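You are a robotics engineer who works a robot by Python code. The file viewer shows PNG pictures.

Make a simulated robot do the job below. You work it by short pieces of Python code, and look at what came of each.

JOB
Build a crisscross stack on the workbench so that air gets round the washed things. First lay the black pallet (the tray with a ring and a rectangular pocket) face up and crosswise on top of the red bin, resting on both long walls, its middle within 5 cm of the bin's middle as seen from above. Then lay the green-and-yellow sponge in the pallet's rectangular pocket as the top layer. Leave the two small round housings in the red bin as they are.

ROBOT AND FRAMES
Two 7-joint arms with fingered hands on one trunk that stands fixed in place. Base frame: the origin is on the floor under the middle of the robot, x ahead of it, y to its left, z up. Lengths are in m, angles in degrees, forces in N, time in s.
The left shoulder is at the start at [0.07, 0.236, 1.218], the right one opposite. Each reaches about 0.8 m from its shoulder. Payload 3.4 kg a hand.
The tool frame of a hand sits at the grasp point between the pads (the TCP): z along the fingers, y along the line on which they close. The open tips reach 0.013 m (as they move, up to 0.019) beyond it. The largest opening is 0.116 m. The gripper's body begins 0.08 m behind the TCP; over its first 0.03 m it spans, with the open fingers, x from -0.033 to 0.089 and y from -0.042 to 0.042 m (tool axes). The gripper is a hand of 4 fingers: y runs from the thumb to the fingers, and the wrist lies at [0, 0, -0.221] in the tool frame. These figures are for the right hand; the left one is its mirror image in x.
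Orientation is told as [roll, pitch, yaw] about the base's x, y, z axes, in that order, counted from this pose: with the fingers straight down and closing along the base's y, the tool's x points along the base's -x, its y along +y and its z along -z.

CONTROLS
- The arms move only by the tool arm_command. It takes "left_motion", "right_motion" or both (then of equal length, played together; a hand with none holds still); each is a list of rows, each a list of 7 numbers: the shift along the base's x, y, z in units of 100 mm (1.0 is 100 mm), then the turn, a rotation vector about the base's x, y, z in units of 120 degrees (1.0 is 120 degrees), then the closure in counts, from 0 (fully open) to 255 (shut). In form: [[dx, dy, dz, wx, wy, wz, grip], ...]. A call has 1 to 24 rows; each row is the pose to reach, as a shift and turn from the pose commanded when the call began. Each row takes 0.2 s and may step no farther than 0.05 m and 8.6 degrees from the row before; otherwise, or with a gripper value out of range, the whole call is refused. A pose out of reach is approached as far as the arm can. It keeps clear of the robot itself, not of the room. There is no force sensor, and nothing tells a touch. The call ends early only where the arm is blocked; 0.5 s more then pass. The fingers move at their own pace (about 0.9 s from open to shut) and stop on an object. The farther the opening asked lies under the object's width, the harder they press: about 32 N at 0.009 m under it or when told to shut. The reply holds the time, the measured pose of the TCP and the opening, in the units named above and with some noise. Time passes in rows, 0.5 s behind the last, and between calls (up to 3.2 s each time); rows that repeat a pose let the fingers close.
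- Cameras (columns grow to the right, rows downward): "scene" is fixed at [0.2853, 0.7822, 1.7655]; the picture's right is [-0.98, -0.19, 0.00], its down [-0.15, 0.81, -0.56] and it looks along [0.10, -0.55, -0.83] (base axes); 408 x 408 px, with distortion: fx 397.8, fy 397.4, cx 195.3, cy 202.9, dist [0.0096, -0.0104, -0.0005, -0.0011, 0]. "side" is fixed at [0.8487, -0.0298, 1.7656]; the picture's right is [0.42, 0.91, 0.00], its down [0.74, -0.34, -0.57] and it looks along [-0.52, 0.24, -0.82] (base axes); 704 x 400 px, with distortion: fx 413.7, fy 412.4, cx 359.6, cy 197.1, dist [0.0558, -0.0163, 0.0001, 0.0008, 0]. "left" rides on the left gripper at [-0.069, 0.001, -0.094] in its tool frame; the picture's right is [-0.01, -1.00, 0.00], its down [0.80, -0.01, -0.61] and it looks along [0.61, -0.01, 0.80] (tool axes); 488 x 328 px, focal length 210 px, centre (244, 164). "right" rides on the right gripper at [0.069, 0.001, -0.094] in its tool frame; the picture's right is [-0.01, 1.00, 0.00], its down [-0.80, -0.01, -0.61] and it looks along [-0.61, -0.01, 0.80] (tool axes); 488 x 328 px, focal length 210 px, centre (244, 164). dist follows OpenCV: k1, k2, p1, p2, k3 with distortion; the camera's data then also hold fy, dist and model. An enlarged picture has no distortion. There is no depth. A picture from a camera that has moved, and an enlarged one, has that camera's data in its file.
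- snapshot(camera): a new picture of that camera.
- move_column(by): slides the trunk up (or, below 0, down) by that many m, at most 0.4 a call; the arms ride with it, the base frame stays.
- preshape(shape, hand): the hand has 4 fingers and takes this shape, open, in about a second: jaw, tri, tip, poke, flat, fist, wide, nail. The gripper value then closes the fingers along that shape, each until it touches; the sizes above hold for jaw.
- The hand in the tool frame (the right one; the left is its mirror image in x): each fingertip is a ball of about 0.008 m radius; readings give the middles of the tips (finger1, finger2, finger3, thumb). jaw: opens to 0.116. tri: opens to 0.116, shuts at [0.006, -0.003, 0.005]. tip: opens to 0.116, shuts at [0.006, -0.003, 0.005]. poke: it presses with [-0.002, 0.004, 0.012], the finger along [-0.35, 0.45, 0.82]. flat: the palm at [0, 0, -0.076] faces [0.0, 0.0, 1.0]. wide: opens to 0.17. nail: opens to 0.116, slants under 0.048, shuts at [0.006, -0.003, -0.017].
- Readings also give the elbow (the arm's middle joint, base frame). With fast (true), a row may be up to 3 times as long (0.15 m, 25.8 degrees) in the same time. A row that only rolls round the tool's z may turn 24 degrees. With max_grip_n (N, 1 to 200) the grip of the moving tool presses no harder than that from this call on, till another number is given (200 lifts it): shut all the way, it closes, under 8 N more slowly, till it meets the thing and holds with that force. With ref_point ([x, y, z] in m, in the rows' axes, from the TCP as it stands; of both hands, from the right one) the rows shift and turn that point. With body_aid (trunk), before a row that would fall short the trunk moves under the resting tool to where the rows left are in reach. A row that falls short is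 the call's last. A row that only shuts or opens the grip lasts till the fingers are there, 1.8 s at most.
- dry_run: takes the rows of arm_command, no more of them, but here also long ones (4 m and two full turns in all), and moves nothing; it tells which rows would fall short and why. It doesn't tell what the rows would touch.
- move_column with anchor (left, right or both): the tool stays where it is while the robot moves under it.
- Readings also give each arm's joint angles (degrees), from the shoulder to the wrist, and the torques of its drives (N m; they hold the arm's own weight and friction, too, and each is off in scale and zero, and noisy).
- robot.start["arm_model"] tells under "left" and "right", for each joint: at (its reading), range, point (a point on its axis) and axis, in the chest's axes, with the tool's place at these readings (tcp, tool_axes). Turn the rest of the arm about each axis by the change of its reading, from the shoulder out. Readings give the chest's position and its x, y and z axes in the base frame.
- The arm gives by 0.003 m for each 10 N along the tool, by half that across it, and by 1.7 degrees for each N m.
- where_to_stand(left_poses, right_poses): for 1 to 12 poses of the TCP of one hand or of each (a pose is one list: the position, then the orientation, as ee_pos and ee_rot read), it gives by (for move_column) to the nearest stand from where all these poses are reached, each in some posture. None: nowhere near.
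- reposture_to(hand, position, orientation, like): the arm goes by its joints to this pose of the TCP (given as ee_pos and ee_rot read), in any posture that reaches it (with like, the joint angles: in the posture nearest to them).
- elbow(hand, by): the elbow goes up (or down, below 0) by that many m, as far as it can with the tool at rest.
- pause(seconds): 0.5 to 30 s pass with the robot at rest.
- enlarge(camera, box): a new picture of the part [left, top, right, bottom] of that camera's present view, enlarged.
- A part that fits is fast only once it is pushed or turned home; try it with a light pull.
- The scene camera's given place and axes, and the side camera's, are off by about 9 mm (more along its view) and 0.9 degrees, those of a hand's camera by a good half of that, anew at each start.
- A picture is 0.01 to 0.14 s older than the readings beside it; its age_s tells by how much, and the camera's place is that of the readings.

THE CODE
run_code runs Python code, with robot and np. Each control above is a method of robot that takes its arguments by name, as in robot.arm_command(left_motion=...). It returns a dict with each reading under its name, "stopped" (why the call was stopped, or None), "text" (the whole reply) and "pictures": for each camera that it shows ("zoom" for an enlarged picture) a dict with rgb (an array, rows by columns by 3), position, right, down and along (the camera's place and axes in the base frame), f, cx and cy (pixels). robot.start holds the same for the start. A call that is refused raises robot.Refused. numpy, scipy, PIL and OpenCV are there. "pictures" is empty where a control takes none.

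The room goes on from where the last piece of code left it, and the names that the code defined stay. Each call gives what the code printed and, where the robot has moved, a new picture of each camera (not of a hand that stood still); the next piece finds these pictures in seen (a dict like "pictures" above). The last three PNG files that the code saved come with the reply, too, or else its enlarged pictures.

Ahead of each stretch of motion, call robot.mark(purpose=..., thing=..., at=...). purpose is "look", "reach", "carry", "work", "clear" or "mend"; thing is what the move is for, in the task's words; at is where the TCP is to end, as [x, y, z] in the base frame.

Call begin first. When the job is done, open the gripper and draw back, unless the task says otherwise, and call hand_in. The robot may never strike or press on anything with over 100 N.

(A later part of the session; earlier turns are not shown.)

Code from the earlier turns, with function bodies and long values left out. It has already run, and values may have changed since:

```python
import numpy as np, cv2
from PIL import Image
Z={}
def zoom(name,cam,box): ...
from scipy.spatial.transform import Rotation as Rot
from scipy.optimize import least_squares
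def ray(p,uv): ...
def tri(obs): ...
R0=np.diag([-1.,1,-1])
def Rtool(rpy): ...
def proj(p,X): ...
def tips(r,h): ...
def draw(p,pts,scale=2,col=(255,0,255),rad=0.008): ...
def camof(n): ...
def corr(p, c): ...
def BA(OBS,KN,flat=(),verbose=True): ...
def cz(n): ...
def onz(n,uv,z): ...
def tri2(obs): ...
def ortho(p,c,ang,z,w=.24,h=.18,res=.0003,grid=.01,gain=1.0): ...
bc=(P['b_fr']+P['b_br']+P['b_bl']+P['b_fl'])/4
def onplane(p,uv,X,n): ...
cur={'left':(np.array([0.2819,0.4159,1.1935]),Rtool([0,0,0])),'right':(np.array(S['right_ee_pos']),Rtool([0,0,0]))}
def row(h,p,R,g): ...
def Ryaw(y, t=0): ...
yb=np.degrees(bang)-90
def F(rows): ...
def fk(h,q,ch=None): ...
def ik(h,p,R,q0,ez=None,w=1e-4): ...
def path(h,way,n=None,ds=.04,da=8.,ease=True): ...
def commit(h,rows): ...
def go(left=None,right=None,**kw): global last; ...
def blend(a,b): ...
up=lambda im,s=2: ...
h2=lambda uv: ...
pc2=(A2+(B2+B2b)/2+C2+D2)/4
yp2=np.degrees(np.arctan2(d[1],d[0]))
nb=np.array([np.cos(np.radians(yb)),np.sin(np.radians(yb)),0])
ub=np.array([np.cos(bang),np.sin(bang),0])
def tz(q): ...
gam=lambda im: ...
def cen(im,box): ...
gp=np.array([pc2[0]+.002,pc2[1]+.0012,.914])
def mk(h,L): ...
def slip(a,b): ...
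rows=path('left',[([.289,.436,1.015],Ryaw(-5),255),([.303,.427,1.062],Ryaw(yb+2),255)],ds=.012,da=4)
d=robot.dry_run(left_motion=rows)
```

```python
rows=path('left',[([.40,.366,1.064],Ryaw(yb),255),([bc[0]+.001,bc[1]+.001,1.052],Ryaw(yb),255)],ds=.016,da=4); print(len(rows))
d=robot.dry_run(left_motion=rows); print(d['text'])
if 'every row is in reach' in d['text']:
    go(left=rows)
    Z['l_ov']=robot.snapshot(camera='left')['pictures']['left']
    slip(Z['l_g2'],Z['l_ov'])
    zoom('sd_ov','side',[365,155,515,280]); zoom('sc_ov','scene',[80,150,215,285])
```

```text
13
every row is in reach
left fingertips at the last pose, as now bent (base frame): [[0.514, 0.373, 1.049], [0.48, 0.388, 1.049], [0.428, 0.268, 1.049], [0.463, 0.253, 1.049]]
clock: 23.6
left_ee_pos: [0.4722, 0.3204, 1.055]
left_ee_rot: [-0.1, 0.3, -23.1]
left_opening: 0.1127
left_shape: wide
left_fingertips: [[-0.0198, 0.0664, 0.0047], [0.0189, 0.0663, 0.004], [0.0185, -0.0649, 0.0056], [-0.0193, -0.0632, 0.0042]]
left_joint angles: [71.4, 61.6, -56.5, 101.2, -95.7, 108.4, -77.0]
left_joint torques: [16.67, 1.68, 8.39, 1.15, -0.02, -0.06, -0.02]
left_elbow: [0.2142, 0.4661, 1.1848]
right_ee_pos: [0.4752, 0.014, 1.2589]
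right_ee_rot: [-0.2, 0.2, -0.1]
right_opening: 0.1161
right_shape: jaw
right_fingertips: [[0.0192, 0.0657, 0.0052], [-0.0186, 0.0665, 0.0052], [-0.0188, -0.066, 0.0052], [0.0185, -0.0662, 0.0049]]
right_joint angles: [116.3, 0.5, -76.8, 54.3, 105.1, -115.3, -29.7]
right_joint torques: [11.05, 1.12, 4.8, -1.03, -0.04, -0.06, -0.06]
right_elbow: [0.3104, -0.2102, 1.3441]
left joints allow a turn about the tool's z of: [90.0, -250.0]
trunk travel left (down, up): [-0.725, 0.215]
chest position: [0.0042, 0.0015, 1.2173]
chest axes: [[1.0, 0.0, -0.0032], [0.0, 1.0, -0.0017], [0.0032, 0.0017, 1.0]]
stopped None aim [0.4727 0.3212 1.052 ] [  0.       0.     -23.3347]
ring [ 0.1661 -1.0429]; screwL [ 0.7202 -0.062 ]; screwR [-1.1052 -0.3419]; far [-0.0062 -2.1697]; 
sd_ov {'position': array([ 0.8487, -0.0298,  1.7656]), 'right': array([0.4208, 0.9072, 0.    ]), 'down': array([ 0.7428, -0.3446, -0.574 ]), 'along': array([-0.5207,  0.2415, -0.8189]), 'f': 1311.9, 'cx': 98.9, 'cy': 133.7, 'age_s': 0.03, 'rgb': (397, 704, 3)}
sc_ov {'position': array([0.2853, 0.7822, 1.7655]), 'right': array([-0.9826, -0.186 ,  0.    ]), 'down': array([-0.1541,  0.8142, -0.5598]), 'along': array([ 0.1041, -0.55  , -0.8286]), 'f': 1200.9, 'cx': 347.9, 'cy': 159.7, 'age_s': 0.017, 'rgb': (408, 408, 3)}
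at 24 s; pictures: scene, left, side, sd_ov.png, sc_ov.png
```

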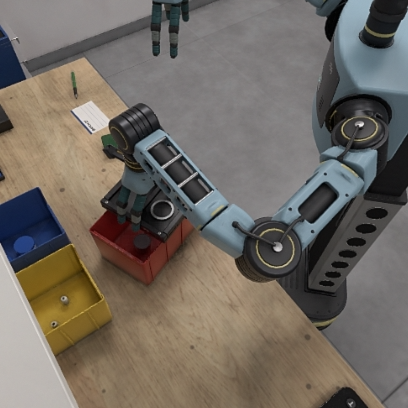

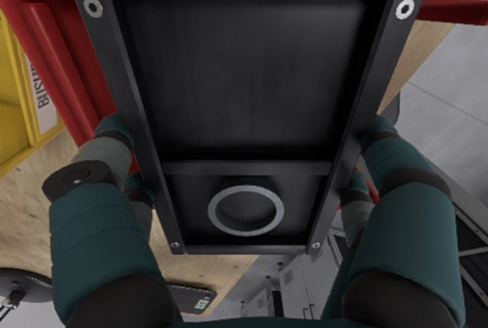

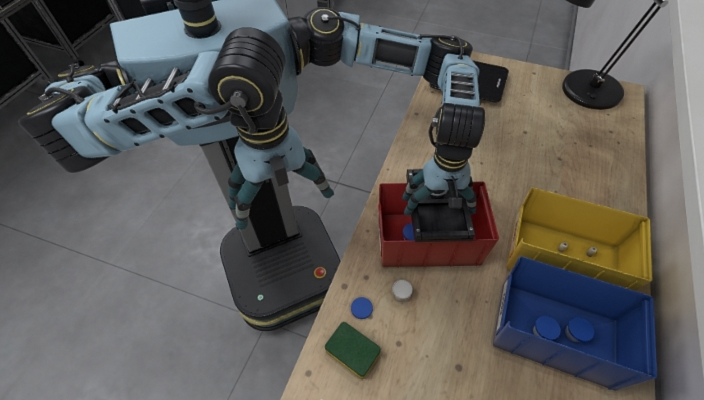

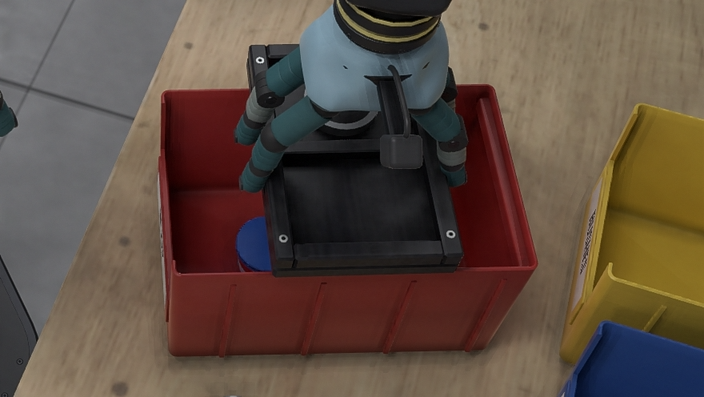

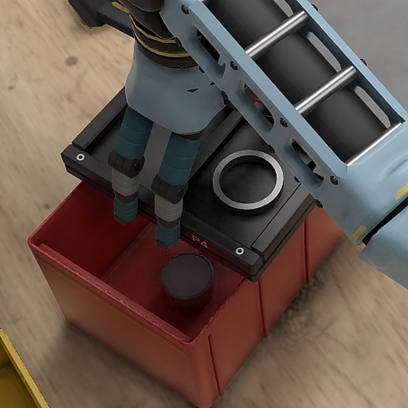

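```python
LOC={'A':[-.0698,-.0519,0],'B':[-.0698,.0519,0],'C':[.0698,.0519,0],'D':[.0698,-.0519,0]}
def blob(p,uv,r=5):
    g=cv2.cvtColor(p['rgb'],cv2.COLOR_RGB2GRAY).astype(float); x,y=map(int,uv)
    y0,x0=max(0,y-r),max(0,x-r); s=g[y0:y+r+1,x0:x+r+1]; w=np.clip(s-(np.median(s)+s.max())/2*.85,0,None)
    yy,xx=np.mgrid[y0:y0+s.shape[0],x0:x0+s.shape[1]]; return np.array([(w*xx).sum(),(w*yy).sum()])/w.sum()
def palpose(obs,x0):
    def res(v):
        R=Rot.from_euler('xyz',v[3:],degrees=True).as_matrix()
        return np.concatenate([(proj(cz(n),v[:3]+R@LOC[k])[0]-uv)*np.linalg.norm(v[:3]-Z[n]['position'])/Z[n]['f']*1000 for k,n,uv in obs])
    s=least_squares(res,x0,x_scale=[.001]*3+[1]*3); print('res mm',s.fun.round(1)); return s.x
v=palpose([('A','sd_ov',(260,60)),('D','sd_ov',(283,238.5)),('C','sd_ov',(451,234)),('C','sc_ov',(80,157)),('B','sc_ov',(240,251))],np.r_[bc[:2],1.06,0,0,yb])
print(v,'across',(v[:3]-bc)@nb,'along',(v[:3]-bc)@ub)
v2=palpose([('A','l_ov',(316,245)),('B','l_ov',(175,245)),('C','l_ov',(94,8)),('D','l_ov',(404.5,9))],v)
print(v2,'across',(v2[:3]-bc)@nb,'along',(v2[:3]-bc)@ub)
```

```text
res mm [-0.1  0.1  0.1 -0.1 -0.2 -0.1  0.1  0.2 -0.3 -0.1]
[  0.4714   0.3215   1.0613  -0.2913   0.3029 -22.857 ] across -0.0007794022306314998 along 0.0010451599075780526
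res mm [ 0.2  0.   0.1 -0.1 -0.1 -0.1 -0.1  0.1]
[  0.4724   0.3181   1.06     0.0223   0.2531 -22.7602] across 0.0014758463691693967 along -0.0016315330309383722
at 24 s; pictures: none, as the robot has not moved
```

```python
p=cur['left'][0].copy()
go(left=mk('left',[([p[0],p[1],z],Ryaw(yb-.3),255) for z in (1.047,1.042,1.039,1.0375)]))
Z['l_set']=robot.snapshot(camera='left')['pictures']['left']
slip(Z['l_ov'],Z['l_set'])
zoom('sd_set','side',[365,155,515,280]); zoom('sc_set','scene',[80,150,215,285])
def track(n_old,n_new,uv,shift,r=9):
    a=cv2.cvtColor(Z[n_old]['rgb'],cv2.COLOR_RGB2GRAY); b=cv2.cvtColor(Z[n_new]['rgb'],cv2.COLOR_RGB2GRAY)
    return blob(Z[n_new],np.array(uv)+shift,6)
ob=[]
for k,n in (('A','sd_set'),('D','sd_set'),('C','sd_set'),('C','sc_set'),('B','sc_set')):
    R=Rot.from_euler('xyz',v[3:],degrees=True).as_matrix()
    uv=proj(cz(n),v[:3]+R@LOC[k]-[0,0,.013])[0]; u2=blob(Z[n],blob(Z[n],uv+.5,6)+.5,5); print(k,n,uv,u2); ob.append((k,n,u2))
v3=palpose(ob,v); print(v3,'across',(v3[:3]-bc)@nb,'along',(v3[:3]-bc)@ub)
```

```text
clock: 24.6
left_ee_pos: [0.4713, 0.3207, 1.0429]
left_ee_rot: [0.4, -0.2, -23.7]
left_opening: 0.1127
left_shape: wide
left_fingertips: [[-0.0198, 0.0664, 0.0047], [0.0189, 0.0663, 0.004], [0.0185, -0.0649, 0.0056], [-0.0193, -0.0632, 0.0042]]
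left_joint angles: [69.9, 62.2, -57.0, 102.0, -96.6, 106.4, -77.5]
left_joint torques: [12.5, 1.1, 5.92, 0.8, 0.08, -0.17, -0.05]
left_elbow: [0.2149, 0.469, 1.1826]
right_ee_pos: [0.4746, 0.0134, 1.2591]
right_ee_rot: [-0.1, 0.1, -0.1]
right_opening: 0.1161
right_shape: jaw
right_fingertips: [[0.0192, 0.0657, 0.0052], [-0.0186, 0.0665, 0.0052], [-0.0188, -0.066, 0.0052], [0.0185, -0.0662, 0.0049]]
right_joint angles: [116.3, 0.5, -76.8, 54.2, 105.1, -115.3, -29.7]
right_joint torques: [10.85, 0.86, 4.71, -0.9, -0.11, -0.01, -0.07]
right_elbow: [0.3118, -0.2125, 1.3472]
left joints allow a turn about the tool's z of: [90.0, -250.0]
trunk travel left (down, up): [-0.725, 0.215]
chest position: [0.0036, 0.0022, 1.2178]
chest axes: [[1.0, 0.0, -0.0025], [0.0, 1.0, -0.0012], [0.0025, 0.0012, 1.0]]
stopped None aim [0.4727 0.3212 1.0375] [  0.       0.     -23.6347]
ring [0.0563 0.3947]; screwL [0.1511 0.033 ]; screwR [-0.1308  0.0098]; far [-0.0025  0.3212]; 
sd_set {'position': array([ 0.8487, -0.0298,  1.7656]), 'right': array([0.4208, 0.9072, 0.    ]), 'down': array([ 0.7428, -0.3446, -0.574 ]), 'along': array([-0.5207,  0.2415, -0.8189]), 'f': 1311.9, 'cx': 98.9, 'cy': 133.7, 'age_s': 0.032, 'rgb': (397, 704, 3)}
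sc_set {'position': array([0.2853, 0.7822, 1.7655]), 'right': array([-0.9826, -0.186 ,  0.    ]), 'down': array([-0.1541,  0.8142, -0.5598]), 'along': array([ 0.1041, -0.55  , -0.8286]), 'f': 1200.9, 'cx': 347.9, 'cy': 159.7, 'age_s': 0.019, 'rgb': (408, 408, 3)}
A sd_set [257.9614  72.0723] [257.8618  70.2013]
D sd_set [280.8759 249.0088] [278.3371 247.2782]
C sd_set [446.2485 244.5688] [444.9333 243.2191]
C sc_set [ 83.4633 167.3603] [ 83.0079 163.6042]
B sc_set [240.8754 260.2346] [240.173  258.6398]
res mm [ 0.1  0.2  0.2 -0.2 -0.   0.1  0.4 -0.  -0.1 -0.2]
[  0.4711   0.3208   1.0501   0.2551   0.0941 -23.4649] across -0.0007652629839193577 along 0.000302472122306379
at 25 s; pictures: scene, left, side, sd_set.png, sc_set.png
```

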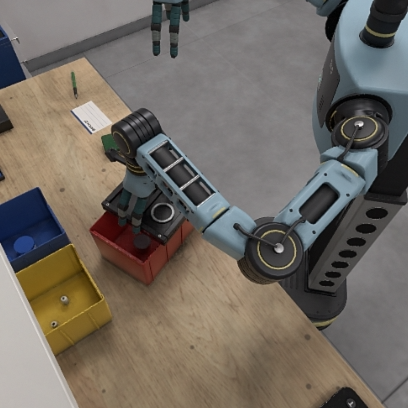

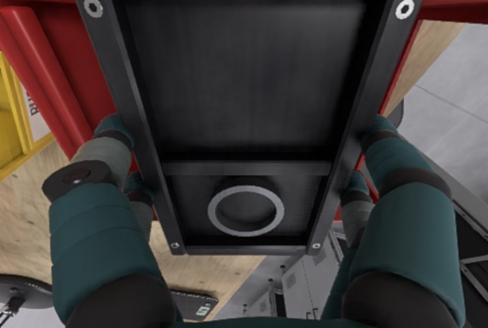

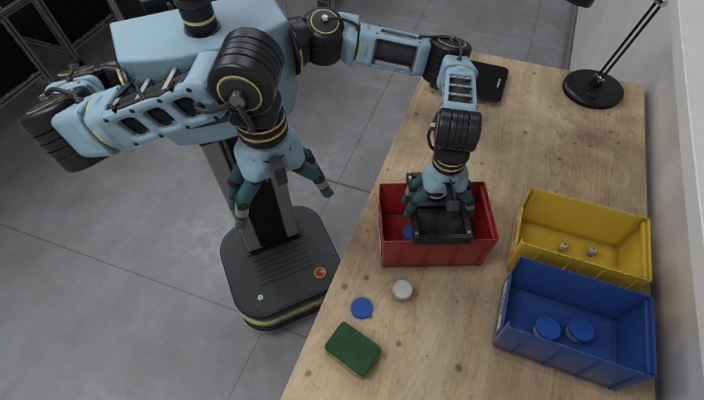

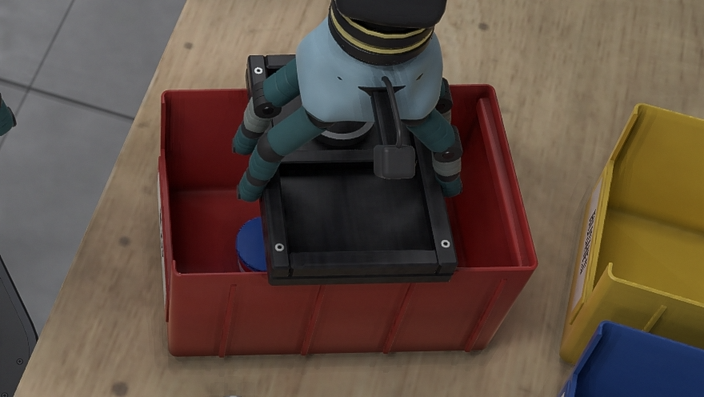

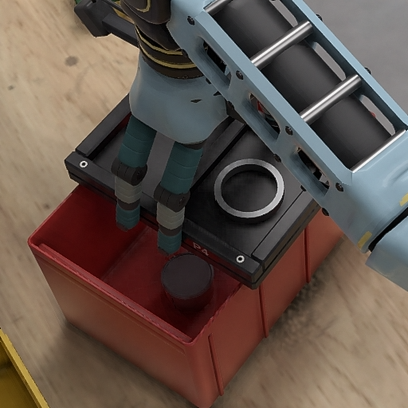

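```python
p=cur['left'][0].copy(); R=cur['left'][1]
robot.mark(purpose='clear',thing='black pallet',at=[float(p[0])+.01,float(p[1])-.015,1.11])
L=mk('left',[(p+[0,0,.002],R,45)])
L+=mk('left',[(p+[0,0,.012],R,45),(p+[0,0,.03],R,45),(p+[.003,-.004,.055],R,45),(p+[.01,-.015,.075],Ryaw(yb+4),60)])
go(left=L[:1])
if last['left_opening']>.13:
    L=mk('left',[(p+[0,0,.012],R,45),(p+[0,0,.03],R,45),(p+[.002,-.002,.05],R,45),(p+[.005,-.008,.065],Ryaw(yb+2),50),(p+[.01,-.015,.075],Ryaw(yb+4),60)])
    Rr=path('right',[([.43,-.16,1.23],Ryaw(0),0)],n=5,ease=False)
    d=robot.dry_run(left_motion=L,right_motion=Rr); print(d['text'])
    if 'every row is in reach' in d['text']:
        go(left=L,right=Rr)
        zoom('sd_rel','side',[365,155,515,280]); zoom('sc_rel','scene',[80,150,215,285])
```

```text
clock: 26.2
left_ee_pos: [0.4702, 0.3193, 1.041]
left_ee_rot: [0.3, -0.1, -23.7]
left_opening: 0.1402
left_shape: wide
left_fingertips: [[-0.0186, 0.0776, -0.0035], [0.0197, 0.0785, -0.0031], [0.019, -0.0775, -0.0029], [-0.0187, -0.0781, -0.0028]]
left_joint angles: [69.8, 62.4, -57.0, 102.3, -96.5, 106.3, -77.4]
left_joint torques: [14.23, 1.89, 7.24, 1.09, 0.08, -0.06, -0.07]
left_elbow: [0.213, 0.4677, 1.1824]
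right_ee_pos: [0.4751, 0.0137, 1.2589]
right_ee_rot: [-0.1, 0.2, -0.1]
right_opening: 0.1161
right_shape: jaw
right_fingertips: [[0.0192, 0.0657, 0.0052], [-0.0186, 0.0665, 0.0052], [-0.0188, -0.066, 0.0052], [0.0185, -0.0662, 0.0049]]
right_joint angles: [116.3, 0.5, -76.9, 54.1, 105.1, -115.3, -29.8]
right_joint torques: [11.21, 1.3, 4.89, -0.69, -0.03, -0.06, -0.04]
right_elbow: [0.3131, -0.2088, 1.3434]
left joints allow a turn about the tool's z of: [90.0, -250.0]
trunk travel left (down, up): [-0.725, 0.215]
chest position: [0.0041, 0.0023, 1.2176]
chest axes: [[1.0, 0.0, -0.0029], [0.0, 1.0, -0.0013], [0.0029, 0.0013, 1.0]]
stopped None aim [0.4727 0.3212 1.0395] [  0.       0.     -23.6347]
every row is in reach
left fingertips at the last pose, as now bent (base frame): [[0.525, 0.372, 1.117], [0.489, 0.385, 1.117], [0.437, 0.237, 1.117], [0.473, 0.225, 1.117]]
right fingertips at the last pose, as now bent (base frame): [[0.41, -0.096, 1.226], [0.448, -0.096, 1.226], [0.448, -0.228, 1.226], [0.41, -0.228, 1.226]]
clock: 28.6
left_ee_pos: [0.4818, 0.3042, 1.1162]
left_ee_rot: [-0.1, 0.0, -19.2]
left_opening: 0.1325
left_shape: wide
left_fingertips: [[-0.0189, 0.0729, 0.0008], [0.0196, 0.0725, 0.0012], [0.0187, -0.0733, 0.0015], [-0.0194, -0.0728, 0.0002]]
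left_joint angles: [90.8, 58.5, -70.3, 95.8, -87.4, 110.1, -71.4]
left_joint torques: [15.64, 0.31, 7.03, 0.42, 0.02, -0.01, -0.02]
left_elbow: [0.2354, 0.4535, 1.2333]
right_ee_pos: [0.4277, -0.1632, 1.2314]
right_ee_rot: [-0.1, 0.2, -0.1]
right_opening: 0.1161
right_shape: jaw
right_fingertips: [[0.0192, 0.0657, 0.0052], [-0.0186, 0.0665, 0.0052], [-0.0188, -0.066, 0.0052], [0.0185, -0.0662, 0.0049]]
right_joint angles: [123.9, 41.2, -90.7, 95.8, 118.4, -108.3, -30.9]
right_joint torques: [9.72, -1.39, 5.87, -1.81, 0.0, -0.11, -0.05]
right_elbow: [0.2574, -0.3943, 1.3468]
left joints allow a turn about the tool's z of: [100.0, -240.0]
right joints allow a turn about the tool's z of: [230.0, -140.0]
trunk travel left (down, up): [-0.725, 0.215]
chest position: [0.0035, 0.0016, 1.2211]
chest axes: [[1.0, 0.0, -0.0027], [0.0, 1.0, -0.0005], [0.0027, 0.0005, 1.0]]
stopped None aim [0.4827 0.3062 1.1125] [  0.       0.     -19.3347]
sd_rel {'position': array([ 0.8487, -0.0298,  1.7656]), 'right': array([0.4208, 0.9072, 0.    ]), 'down': array([ 0.7428, -0.3446, -0.574 ]), 'along': array([-0.5207,  0.2415, -0.8189]), 'f': 1311.9, 'cx': 98.9, 'cy': 133.7, 'age_s': 0.031, 'rgb': (397, 704, 3)}
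sc_rel {'position': array([0.2853, 0.7822, 1.7655]), 'right': array([-0.9826, -0.186 ,  0.    ]), 'down': array([-0.1541,  0.8142, -0.5598]), 'along': array([ 0.1041, -0.55  , -0.8286]), 'f': 1200.9, 'cx': 347.9, 'cy': 159.7, 'age_s': 0.018, 'rgb': (408, 408, 3)}
at 29 s; pictures: scene, right, left, side, sd_rel.png, sc_rel.png
```

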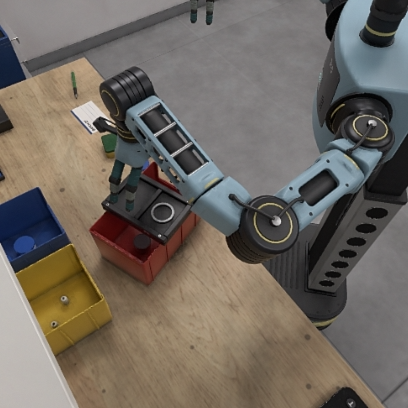

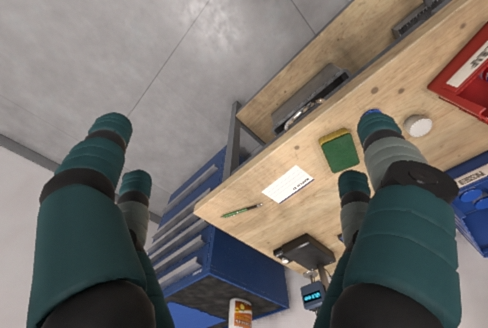

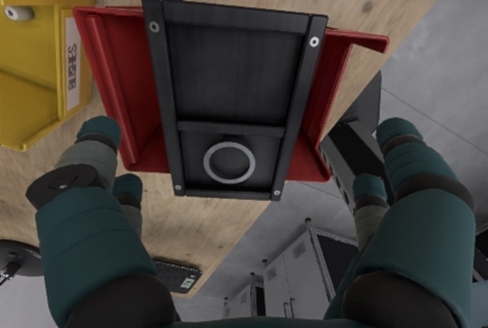

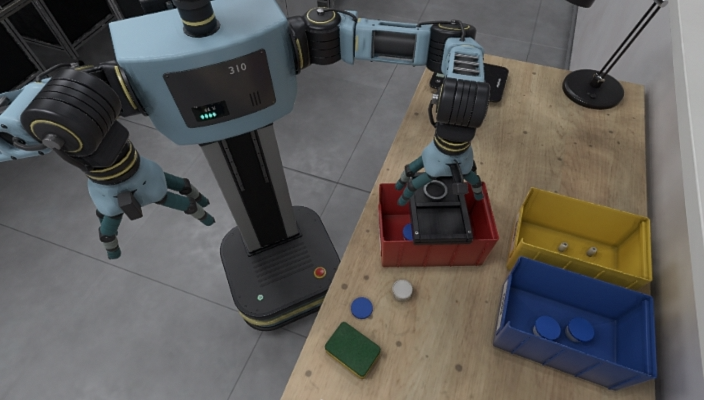

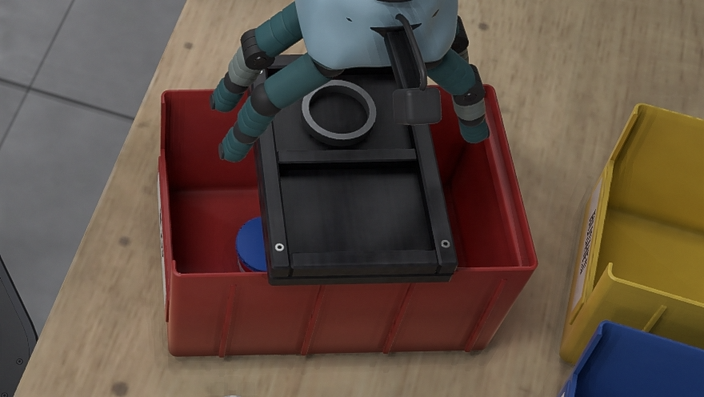

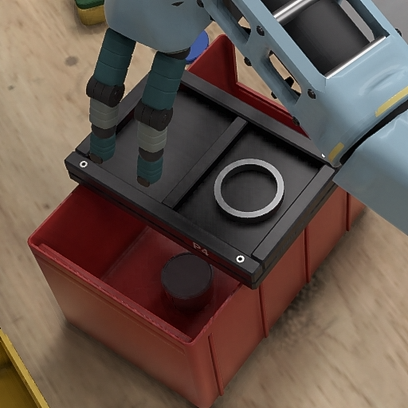

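```python
Z['l_rel']=seen['left']
vl=palpose([('A','l_rel',(277,194)),('B','l_rel',(178.5,187)),('C','l_rel',(154,27.5)),('D','l_rel',(314.5,42))],v3); print(vl)
ys=29.7; Rs=Ryaw(ys,10)
sg=np.array([.6327,.0512,.928]); spre=sg-Rs[:,2]*.07
robot.mark(purpose='reach',thing='green-and-yellow sponge',at=[float(x) for x in sg])
rows=path('left',[([.555,.19,1.105],Ryaw(6,5),95),([.605,.075,1.06],Ryaw(25,9),112),(spre,Rs,112)],ds=.04); print(len(rows))
for r_ in rows: 
    p=cur['left'][0]+np.array(r_[:3])/10; print(p,r_[6],'past the wall',round((p-bc)@nb-.075,3))
d=robot.dry_run(left_motion=rows+mk('left',[(sg,Rs,112)])); print(d['text'])
if 'every row is in reach' in d['text']:
    go(left=rows)
    Z['l_sp']=robot.snapshot(camera='left')['pictures']['left']
    Image.fromarray(np.hstack([ortho(cz('l_sp'),sg,np.radians(ys),.932,.14,.12,res=.00025),ortho(cz('sd_sp'),sg,np.radians(ys),.932,.14,.12,res=.00025)])).save('t1.png')
```

```text
res mm [ 0.4 -0.1 -0.2 -0.1 -0.  -0.1 -0.1  0.2]
[  0.4718   0.3193   1.0493  -1.2544   0.0862 -23.0858]
10
[0.4951 0.2886 1.1123] 67 past the wall -0.041
[0.5168 0.2562 1.1109] 78 past the wall -0.008
[0.5367 0.2236 1.1084] 87 past the wall 0.023
[0.5546 0.1908 1.1051] 95 past the wall 0.052
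[0.571  0.1554 1.0984] 102 past the wall 0.081
[0.586  0.1186 1.086 ] 108 past the wall 0.11
[0.5993 0.0869 1.0694] 111 past the wall 0.135
[0.6103 0.065  1.0474] 112 past the wall 0.153
[0.6186 0.0504 1.0153] 112 past the wall 0.167
[0.6221 0.0452 0.9969] 112 past the wall 0.172
every row is in reach
left fingertips at the last pose, as now bent (base frame): [[0.611, 0.122, 0.932], [0.579, 0.104, 0.925], [0.651, -0.023, 0.925], [0.683, -0.004, 0.933]]
clock: 32.0
left_ee_pos: [0.621, 0.0436, 0.9994]
left_ee_rot: [-0.2, -9.8, 29.6]
left_opening: 0.0949
left_shape: wide
left_fingertips: [[-0.0186, 0.0558, 0.0048], [0.019, 0.0559, 0.004], [0.0189, -0.056, 0.0052], [-0.0185, -0.0562, 0.0055]]
left_joint angles: [89.0, 1.1, -86.4, 44.5, -102.7, 88.7, -17.1]
left_joint torques: [21.67, 0.37, 5.01, 0.86, -0.1, -0.06, -0.04]
left_elbow: [0.3422, 0.2134, 1.2111]
right_ee_pos: [0.4281, -0.1663, 1.2295]
right_ee_rot: [0.0, 0.2, -0.1]
right_opening: 0.1161
right_shape: jaw
right_fingertips: [[0.0192, 0.0657, 0.0052], [-0.0186, 0.0665, 0.0052], [-0.0188, -0.066, 0.0052], [0.0185, -0.0662, 0.0049]]
right_joint angles: [124.4, 40.8, -90.4, 94.9, 118.8, -109.0, -31.0]
right_joint torques: [9.25, -2.03, 5.76, -2.07, -0.05, -0.06, -0.03]
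right_elbow: [0.2551, -0.3921, 1.3413]
left joints allow a turn about the tool's z of: [150.0, -190.0]
trunk travel left (down, up): [-0.725, 0.215]
chest position: [0.003, -0.0018, 1.214]
chest axes: [[1.0, 0.0, -0.0033], [0.0, 1.0, 0.0007], [0.0033, -0.0007, 1.0]]
stopped None aim [0.6221 0.0452 0.9969] [ -0.  -10.   29.7]
at 32 s; pictures: scene, left, side, t1.png
```

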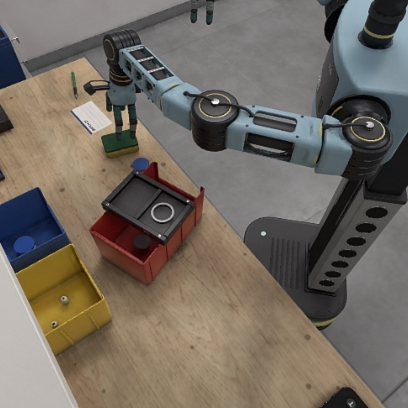

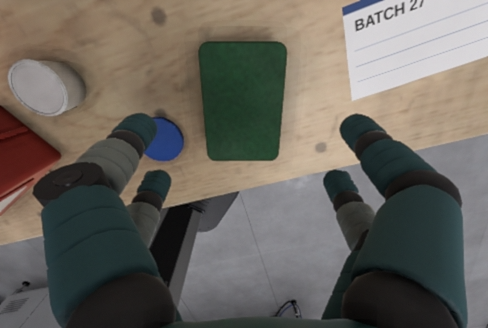

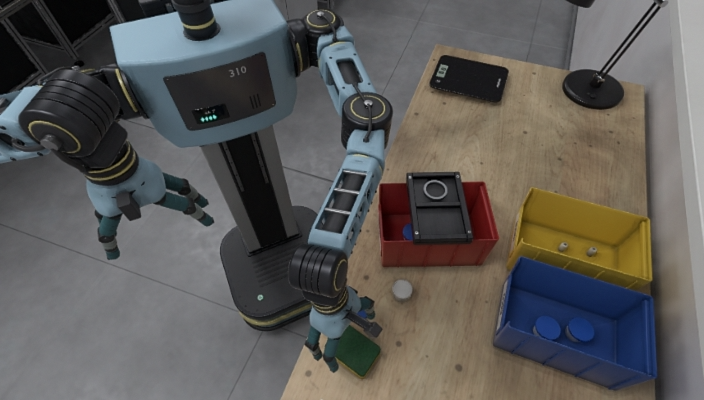

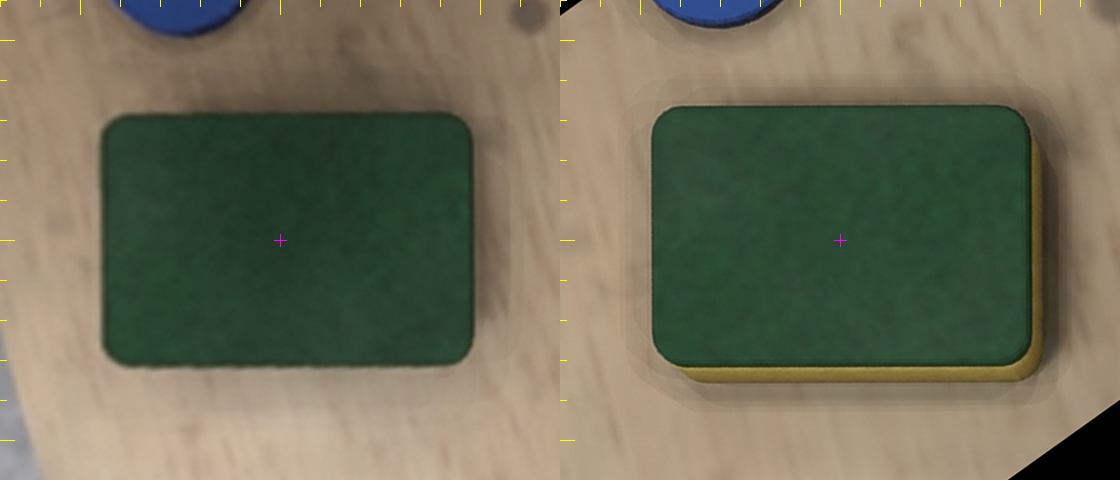

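```python
sg=np.array([.634,.0528,.9235])
rows=mk('left',[(sg-Rs[:,2]*d_,Rs,g) for d_,g in ((.05,115),(.024,120),(.007,125),(0,128),(0,255))])
go(left=rows,max_grip_n=12)
r_s=last
Z['l_sg']=robot.snapshot(camera='left')['pictures']['left']
zoom('sd_sg','side',[305,305,415,390]); zoom('sc_sg','scene',[88,108,158,178])
```

```text
clock: 34.8
left_ee_pos: [0.633, 0.0502, 0.9252]
left_ee_rot: [-0.1, -9.8, 29.6]
left_opening: 0.0528
left_shape: wide
left_fingertips: [[-0.0186, 0.0369, 0.0049], [0.0191, 0.0389, 0.0049], [0.0191, -0.0359, 0.0048], [-0.0189, -0.0322, 0.0054]]
left_joint angles: [82.3, -2.7, -89.1, 34.6, -104.7, 80.4, -21.7]
left_joint torques: [22.1, -0.43, 4.02, 0.52, -0.1, 0.02, 0.0]
left_elbow: [0.3371, 0.1956, 1.1759]
right_ee_pos: [0.4281, -0.1664, 1.2295]
right_ee_rot: [0.0, 0.2, -0.1]
right_opening: 0.1161
right_shape: jaw
right_fingertips: [[0.0192, 0.0657, 0.0052], [-0.0186, 0.0665, 0.0052], [-0.0188, -0.066, 0.0052], [0.0185, -0.0662, 0.0049]]
right_joint angles: [124.4, 40.8, -90.4, 94.9, 118.8, -109.0, -31.0]
right_joint torques: [9.28, -1.83, 5.7, -2.06, -0.03, -0.07, -0.03]
right_elbow: [0.2551, -0.3921, 1.3413]
left joints allow a turn about the tool's z of: [150.0, -190.0]
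trunk travel left (down, up): [-0.72, 0.22]
chest position: [0.003, -0.002, 1.214]
chest axes: [[1.0, 0.0, -0.0033], [0.0, 1.0, 0.0008], [0.0033, -0.0008, 1.0]]
stopped None aim [0.634  0.0528 0.9235] [  0.  -10.   29.7]
sd_sg {'position': array([ 0.8487, -0.0298,  1.7656]), 'right': array([0.4208, 0.9072, 0.    ]), 'down': array([ 0.7428, -0.3446, -0.574 ]), 'along': array([-0.5207,  0.2415, -0.8189]), 'f': 1963.4, 'cx': 350.1, 'cy': -511.3, 'age_s': 0.03, 'rgb': (397, 704, 3)}
sc_sg {'position': array([0.2853, 0.7822, 1.7655]), 'right': array([-0.9826, -0.186 ,  0.    ]), 'down': array([-0.1541,  0.8142, -0.5598]), 'along': array([ 0.1041, -0.55  , -0.8286]), 'f': 2319.8, 'cx': 624.9, 'cy': 553.2, 'age_s': 0.017, 'rgb': (408, 408, 3)}
at 35 s; pictures: scene, left, side, sd_sg.png, sc_sg.png
```

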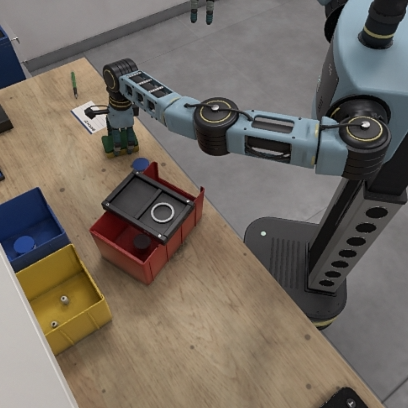

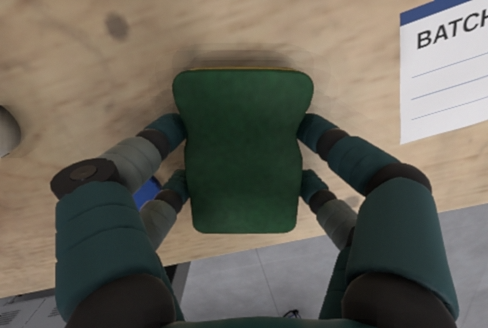

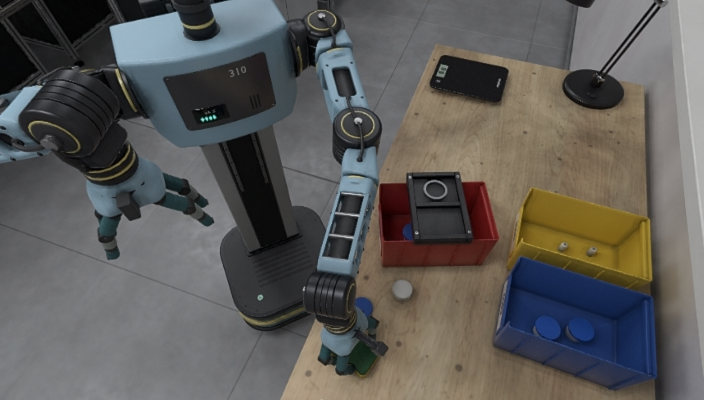

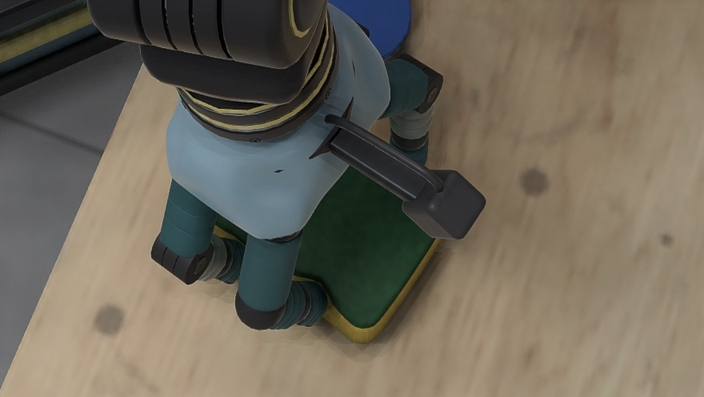

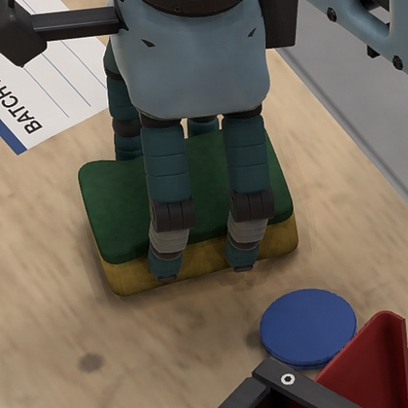

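```python
zoom('l_sg2','left',[140,50,350,250])
Image.fromarray(np.hstack([ortho(cz('l_sg'),sg,np.radians(ys),.9295,.14,.12,res=.0002,gain=1.5),ortho(cz('l_sp'),sg,np.radians(ys),.9295,.14,.12,res=.0002,gain=1.5)])).save('t1.png')
zoom('sd_pk','side',[400,165,485,250]); zoom('sc_pk','scene',[98,165,198,250])
ob=[]
Rp=Rot.from_euler('xyz',v3[3:],degrees=True).as_matrix()
for n in ('sd_pk','sc_pk'):
    for k in 'ABCD':
        uv=proj(cz(n),v3[:3]+Rp@LOC[k])[0]; u2=blob(Z[n],blob(Z[n],uv+.5,8)+.5,7); print(k,n,uv,u2); ob.append((k,n,u2))
v4=palpose(ob,v3); print(v4,'across',(v4[:3]-bc)@nb,'along',(v4[:3]-bc)@ub)
Image.fromarray(np.hstack([ortho(cz(n),v4[:3],np.radians(v4[5]),v4[2],.21,.15,gain=1.8) for n in ('sc_pk','sd_pk')])).save('t2.png')
Image.fromarray(np.hstack([up(gam(Z['sc_sg']['rgb'][100:320,50:330]),2),up(gam(Z['sc_sp']['rgb'][59:279,38:318]),2)])).save('t3.png')
```

```text
l_sg2 {'position': array([0.6785, 0.0779, 1.0314]), 'right': array([ 0.5022, -0.8647,  0.0015]), 'down': array([-0.7667, -0.4444,  0.4634]), 'along': array([-0.4   , -0.2339, -0.8862]), 'f': 344.1, 'cx': 242.4, 'cy': 187.0, 'age_s': 0.021, 'rgb': (328, 488, 3)}
sd_pk {'position': array([ 0.8487, -0.0298,  1.7656]), 'right': array([0.4208, 0.9072, 0.    ]), 'down': array([ 0.7428, -0.3446, -0.574 ]), 'along': array([-0.5207,  0.2415, -0.8189]), 'f': 1927.6, 'cx': -32.5, 'cy': 149.9, 'age_s': 0.03, 'rgb': (397, 704, 3)}
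sc_pk {'position': array([0.2853, 0.7822, 1.7655]), 'right': array([-0.9826, -0.186 ,  0.    ]), 'down': array([-0.1541,  0.8142, -0.5598]), 'along': array([ 0.1041, -0.55  , -0.8286]), 'f': 1625.8, 'cx': 396.9, 'cy': 185.0, 'age_s': 0.017, 'rgb': (408, 408, 3)}
A sd_pk [201.3121  57.0403] [201.2909  56.8408]
B sd_pk [423.6612  52.2856] [423.2009  52.6806]
C sd_pk [475.9111 310.9705] [476.0329 311.2294]
D sd_pk [231.6619 316.4419] [232.2605 316.3091]
A sc_pk [367.009  177.5511] [366.3094 177.4387]
B sc_pk [250.8255 318.5812] [250.8311 318.9246]
C sc_pk [ 39.0537 190.278 ] [ 38.7545 190.6184]
D sc_pk [161.094   62.7769] [160.1466  62.4826]
res mm [ 0.   0.1  0.1  0.1  0.1  0.   0.   0.   0.2 -0.2 -0.  -0.   0.   0.   0.2 -0. ]
[  0.4712   0.3209   1.0501  -0.0574   0.0082 -23.3734] across -0.0006422032863245211 along 0.0004040964522310624
at 35 s; pictures: sc_pk.png, t2.png, t3.png
```

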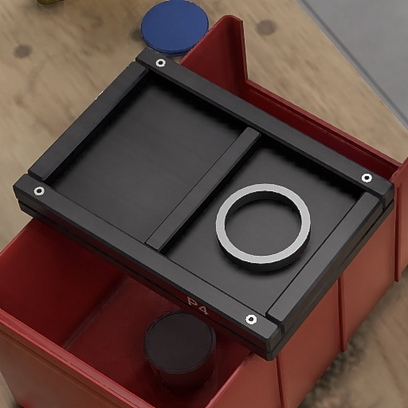

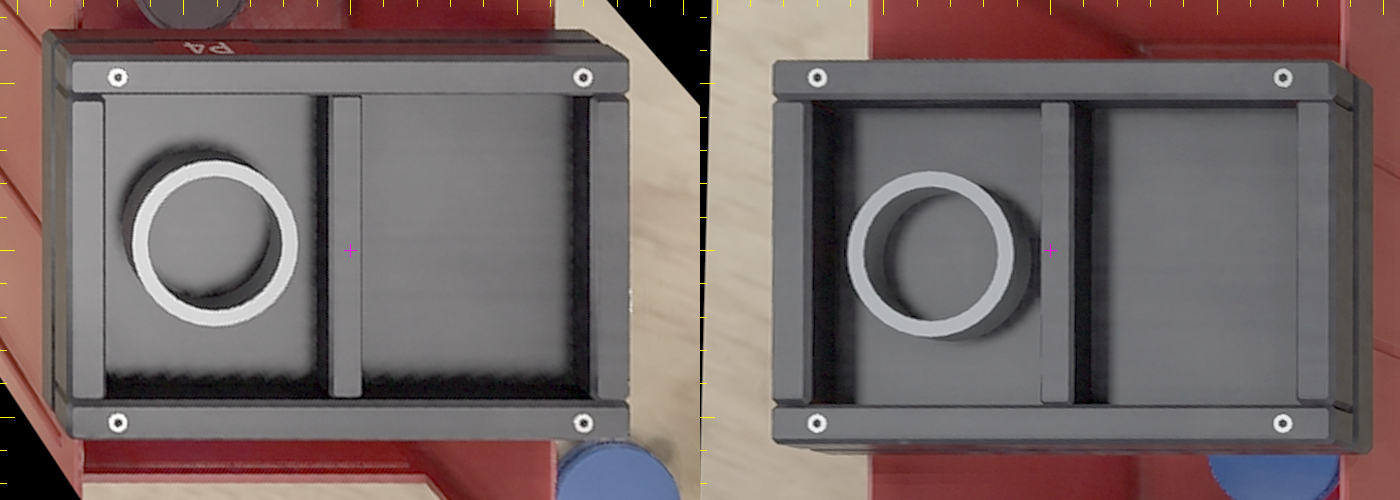

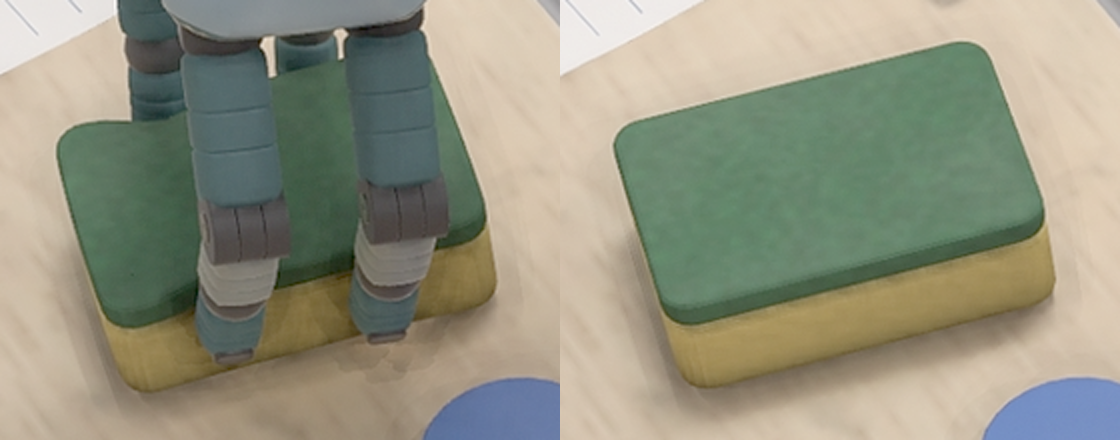

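View /workdir/runs/start0/t1.png

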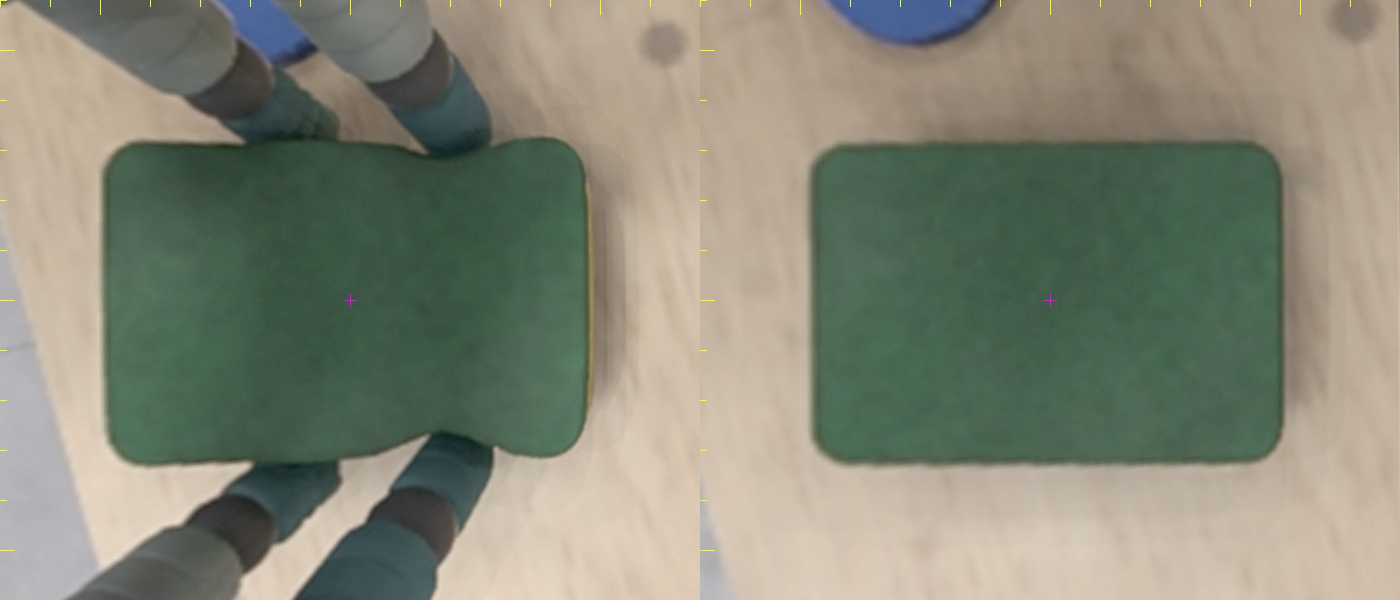

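```python
Rp=Rot.from_euler('z',v4[5],degrees=True).as_matrix()
e_n=Rp[:,0]; e_s=Rp[:,1]; ez=np.array([0,0,1.])
pk=v4[:3]+.0385*e_n; pk[2]=1.0354      # middle of the pocket's floor
ypk=v4[5]+90
# sponge frame (middle of its underside) in the tool frame
Rsp=Rot.from_euler('z',29.7,degrees=True).as_matrix(); psp=np.array([.6336,.0521,.901])
Rt=Rtool(r_s['left_ee_rot']); pt=np.array(r_s['left_ee_pos'])
R_ts=Rt.T@Rsp; p_ts=Rt.T@(psp-pt)
def sp_pose(s_far,z_far,th,n=0.,dyaw=0.):
    """TCP pose for the sponge's far lower edge at s_far, z_far (mm, pocket frame), dipped by th"""
    Rw=Rot.from_euler('z',ypk+dyaw,degrees=True).as_matrix()@Rot.from_euler('y',th,degrees=True).as_matrix()
    pw=pk+e_s*s_far/1000+ez*z_far/1000+e_n*n/1000-Rw[:,0]*.0475
    R=Rw@R_ts.T
    return pw-R@p_ts,R
ph,Rh=sp_pose(39,21,14); print(pk,ph,Rot.from_matrix(Rh@R0.T).as_euler('xyz',degrees=True))
robot.mark(purpose='carry',thing='green-and-yellow sponge',at=[float(x) for x in sp_pose(50,0,6)[0]])
way=[(sg+[-.003,0,.03],Rs,255),([.60,.115,1.06],Ryaw(42,7),255),([.545,.225,1.125],Ryaw(58,0),255),(ph+[.004,-.008,.02],Rh,255),(ph,Rh,255)]
rows=path('left',way,ds=.027,da=5); print(len(rows))
rows=[F([row('left',sg+[0,0,.006],Rs,255)])[0][:6]+[255]]+rows
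for r_ in rows: 
    p=cur['left'][0]+np.array(r_[:3])/10; print(p,r_[6],'past the pallet end',round((p-bc)@nb-.084,3))
d=robot.dry_run(left_motion=rows+mk('left',[(*sp_pose(39,3,14),255),(*sp_pose(51,0,11),255),(*sp_pose(51,0,5),255)])); print(d['text'])
```

```text
[0.5066 0.3056 1.0354] [0.5068 0.3026 1.0917] [-0.1243  4.2    66.5278]
15
[0.634  0.0528 0.9295] 255 past the pallet end 0.171
[0.6327 0.0528 0.9394] 255 past the pallet end 0.17
[0.6289 0.0541 0.9665] 255 past the pallet end 0.166
[0.6233 0.0633 0.993 ] 255 past the pallet end 0.157
[0.6162 0.0788 1.0183] 255 past the pallet end 0.144
[0.6082 0.0973 1.0413] 255 past the pallet end 0.13
[0.5997 0.1156 1.0606] 255 past the pallet end 0.115
[0.5902 0.1346 1.0786] 255 past the pallet end 0.098
[0.5792 0.1565 1.0964] 255 past the pallet end 0.08
[0.5673 0.1802 1.1116] 255 past the pallet end 0.059
[0.5551 0.2046 1.1219] 255 past the pallet end 0.038
[0.543 0.229 1.125] 255 past the pallet end 0.018
[0.5292 0.2571 1.1226] 255 past the pallet end -0.006
[0.5162 0.2837 1.1167] 255 past the pallet end -0.029
[0.5088 0.2985 1.1058] 255 past the pallet end -0.041
[0.5068 0.3026 1.0917] 255 past the pallet end -0.045
every row is in reach
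left fingertips at the last pose, as now bent (base frame): [[0.48, 0.341, 1.062], [0.464, 0.306, 1.059], [0.533, 0.276, 1.059], [0.544, 0.313, 1.062]]
at 35 s; pictures: scene, side
```

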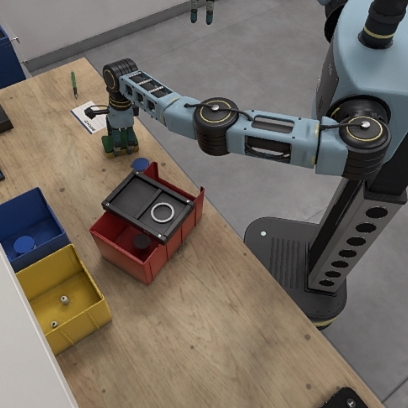

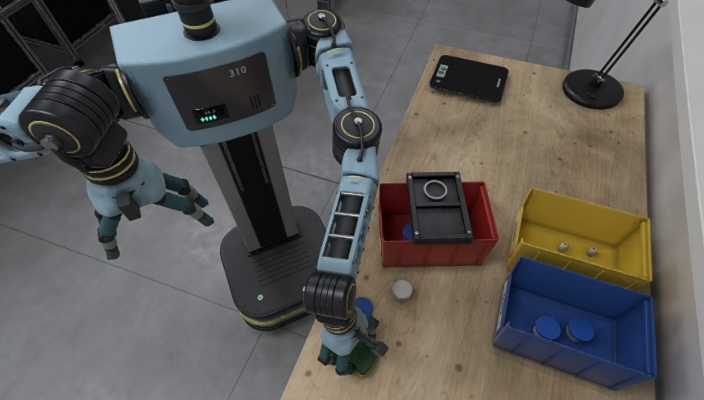

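```python
go(left=rows)
Z['l_h']=robot.snapshot(camera='left')['pictures']['left']
def sp_now(r):
    R=Rtool(r['left_ee_rot']); p=np.array(r['left_ee_pos'])+R@p_ts; Rw=R@R_ts
    loc=lambda X:(np.array([(X-pk)@e_s,(X-pk)@e_n,X[2]-pk[2]])*1000).round(1)
    print('far edge',loc(p+Rw[:,0]*.0475),'near edge',loc(p-Rw[:,0]*.0475),'rpy',Rot.from_matrix(Rw).as_euler('xyz',degrees=True).round(1),'tips',[loc(t) for t in tips(r,'left')])
    return p,Rw
def wire(p,c,Rw,dims=(.0475,.0323,.029),scale=2,g=True):
    im=up(gam(p['rgb']) if g else p['rgb'],scale)
    def line(a,b,col):
        u=((proj(p,np.array([a,b]))+.5)*scale-.5)*16; cv2.line(im,tuple(u[0].astype(int)),tuple(u[1].astype(int)),col,1,cv2.LINE_AA,4)
    cs=[(1,1),(1,-1),(-1,-1),(-1,1)]
    for i in range(4):
        a,b=cs[i],cs[(i+1)%4]
        if c is not None:
            for h in (0,dims[2]): line(c+Rw@[a[0]*dims[0],a[1]*dims[1],h],c+Rw@[b[0]*dims[0],b[1]*dims[1],h],(255,0,255))
        line(pk+e_s*a[0]*.045+e_n*a[1]*.034+ez*.014,pk+e_s*b[0]*.045+e_n*b[1]*.034+ez*.014,(0,255,255))
    return im
c_,Rw_=sp_now(last)
zoom('sd_h','side',[400,180,485,250]); zoom('sc_h','scene',[92,150,177,235])
Image.fromarray(wire(cz('l_h'),c_,Rw_)).save('t1.png');Image.fromarray(wire(cz('sd_h'),c_,Rw_)).save('t2.png');Image.fromarray(wire(cz('sc_h'),c_,Rw_)).save('t3.png')
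```

```text
clock: 39.7
left_ee_pos: [0.5052, 0.3019, 1.0928]
left_ee_rot: [-0.2, 4.3, 66.4]
left_opening: 0.0072
left_shape: wide
left_fingertips: [[-0.0189, 0.015, 0.0029], [0.0188, 0.0141, 0.0024], [0.0192, -0.0086, 0.0026], [-0.0189, -0.0019, 0.0039]]
left_joint angles: [96.7, 56.5, -81.8, 87.9, -82.5, 102.9, 9.5]
left_joint torques: [15.32, -0.54, 6.58, 0.19, -0.04, -0.03, -0.01]
left_elbow: [0.2414, 0.4487, 1.2412]
right_ee_pos: [0.4282, -0.1639, 1.2297]
right_ee_rot: [-0.1, 0.2, -0.1]
right_opening: 0.1161
right_shape: jaw
right_fingertips: [[0.0192, 0.0657, 0.0052], [-0.0186, 0.0665, 0.0052], [-0.0188, -0.066, 0.0052], [0.0185, -0.0662, 0.0049]]
right_joint angles: [124.1, 41.0, -90.6, 95.3, 118.5, -108.6, -31.0]
right_joint torques: [9.18, -1.85, 5.76, -2.08, -0.05, -0.06, -0.04]
right_elbow: [0.255, -0.3938, 1.3427]
left joints allow a turn about the tool's z of: [180.0, -160.0]
trunk travel left (down, up): [-0.72, 0.22]
chest position: [0.0034, -0.0003, 1.2166]
chest axes: [[1.0, 0.0, -0.0027], [0.0, 1.0, -0.0003], [0.0027, 0.0003, 1.0]]
stopped None aim [0.5068 0.3026 1.0917] [-0.1243  4.2    66.5278]
far edge [37.7 -1.  22. ] near edge [-54.5  -1.2  45.1] rpy [-0.1 14.1 66.5] tips [array([ 14.8, -14.7,  53. ]), array([-22.8, -14. ,  56.4]), array([-23.3,   8.7,  56.3]), array([14.6,  2.2, 52.1])]
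sd_h {'position': array([ 0.8487, -0.0298,  1.7656]), 'right': array([0.4208, 0.9072, 0.    ]), 'down': array([ 0.7428, -0.3446, -0.574 ]), 'along': array([-0.5207,  0.2415, -0.8189]), 'f': 2341.0, 'cx': -115.0, 'cy': 97.0, 'age_s': 0.02, 'rgb': (397, 704, 3)}
sc_h {'position': array([0.2853, 0.7822, 1.7655]), 'right': array([-0.9826, -0.186 ,  0.    ]), 'down': array([-0.1541,  0.8142, -0.5598]), 'along': array([ 0.1041, -0.55  , -0.8286]), 'f': 1908.0, 'cx': 495.2, 'cy': 253.8, 'age_s': 0.04, 'rgb': (408, 408, 3)}
at 40 s; pictures: scene, left, side, t1.png, t2.png, t3.png
```

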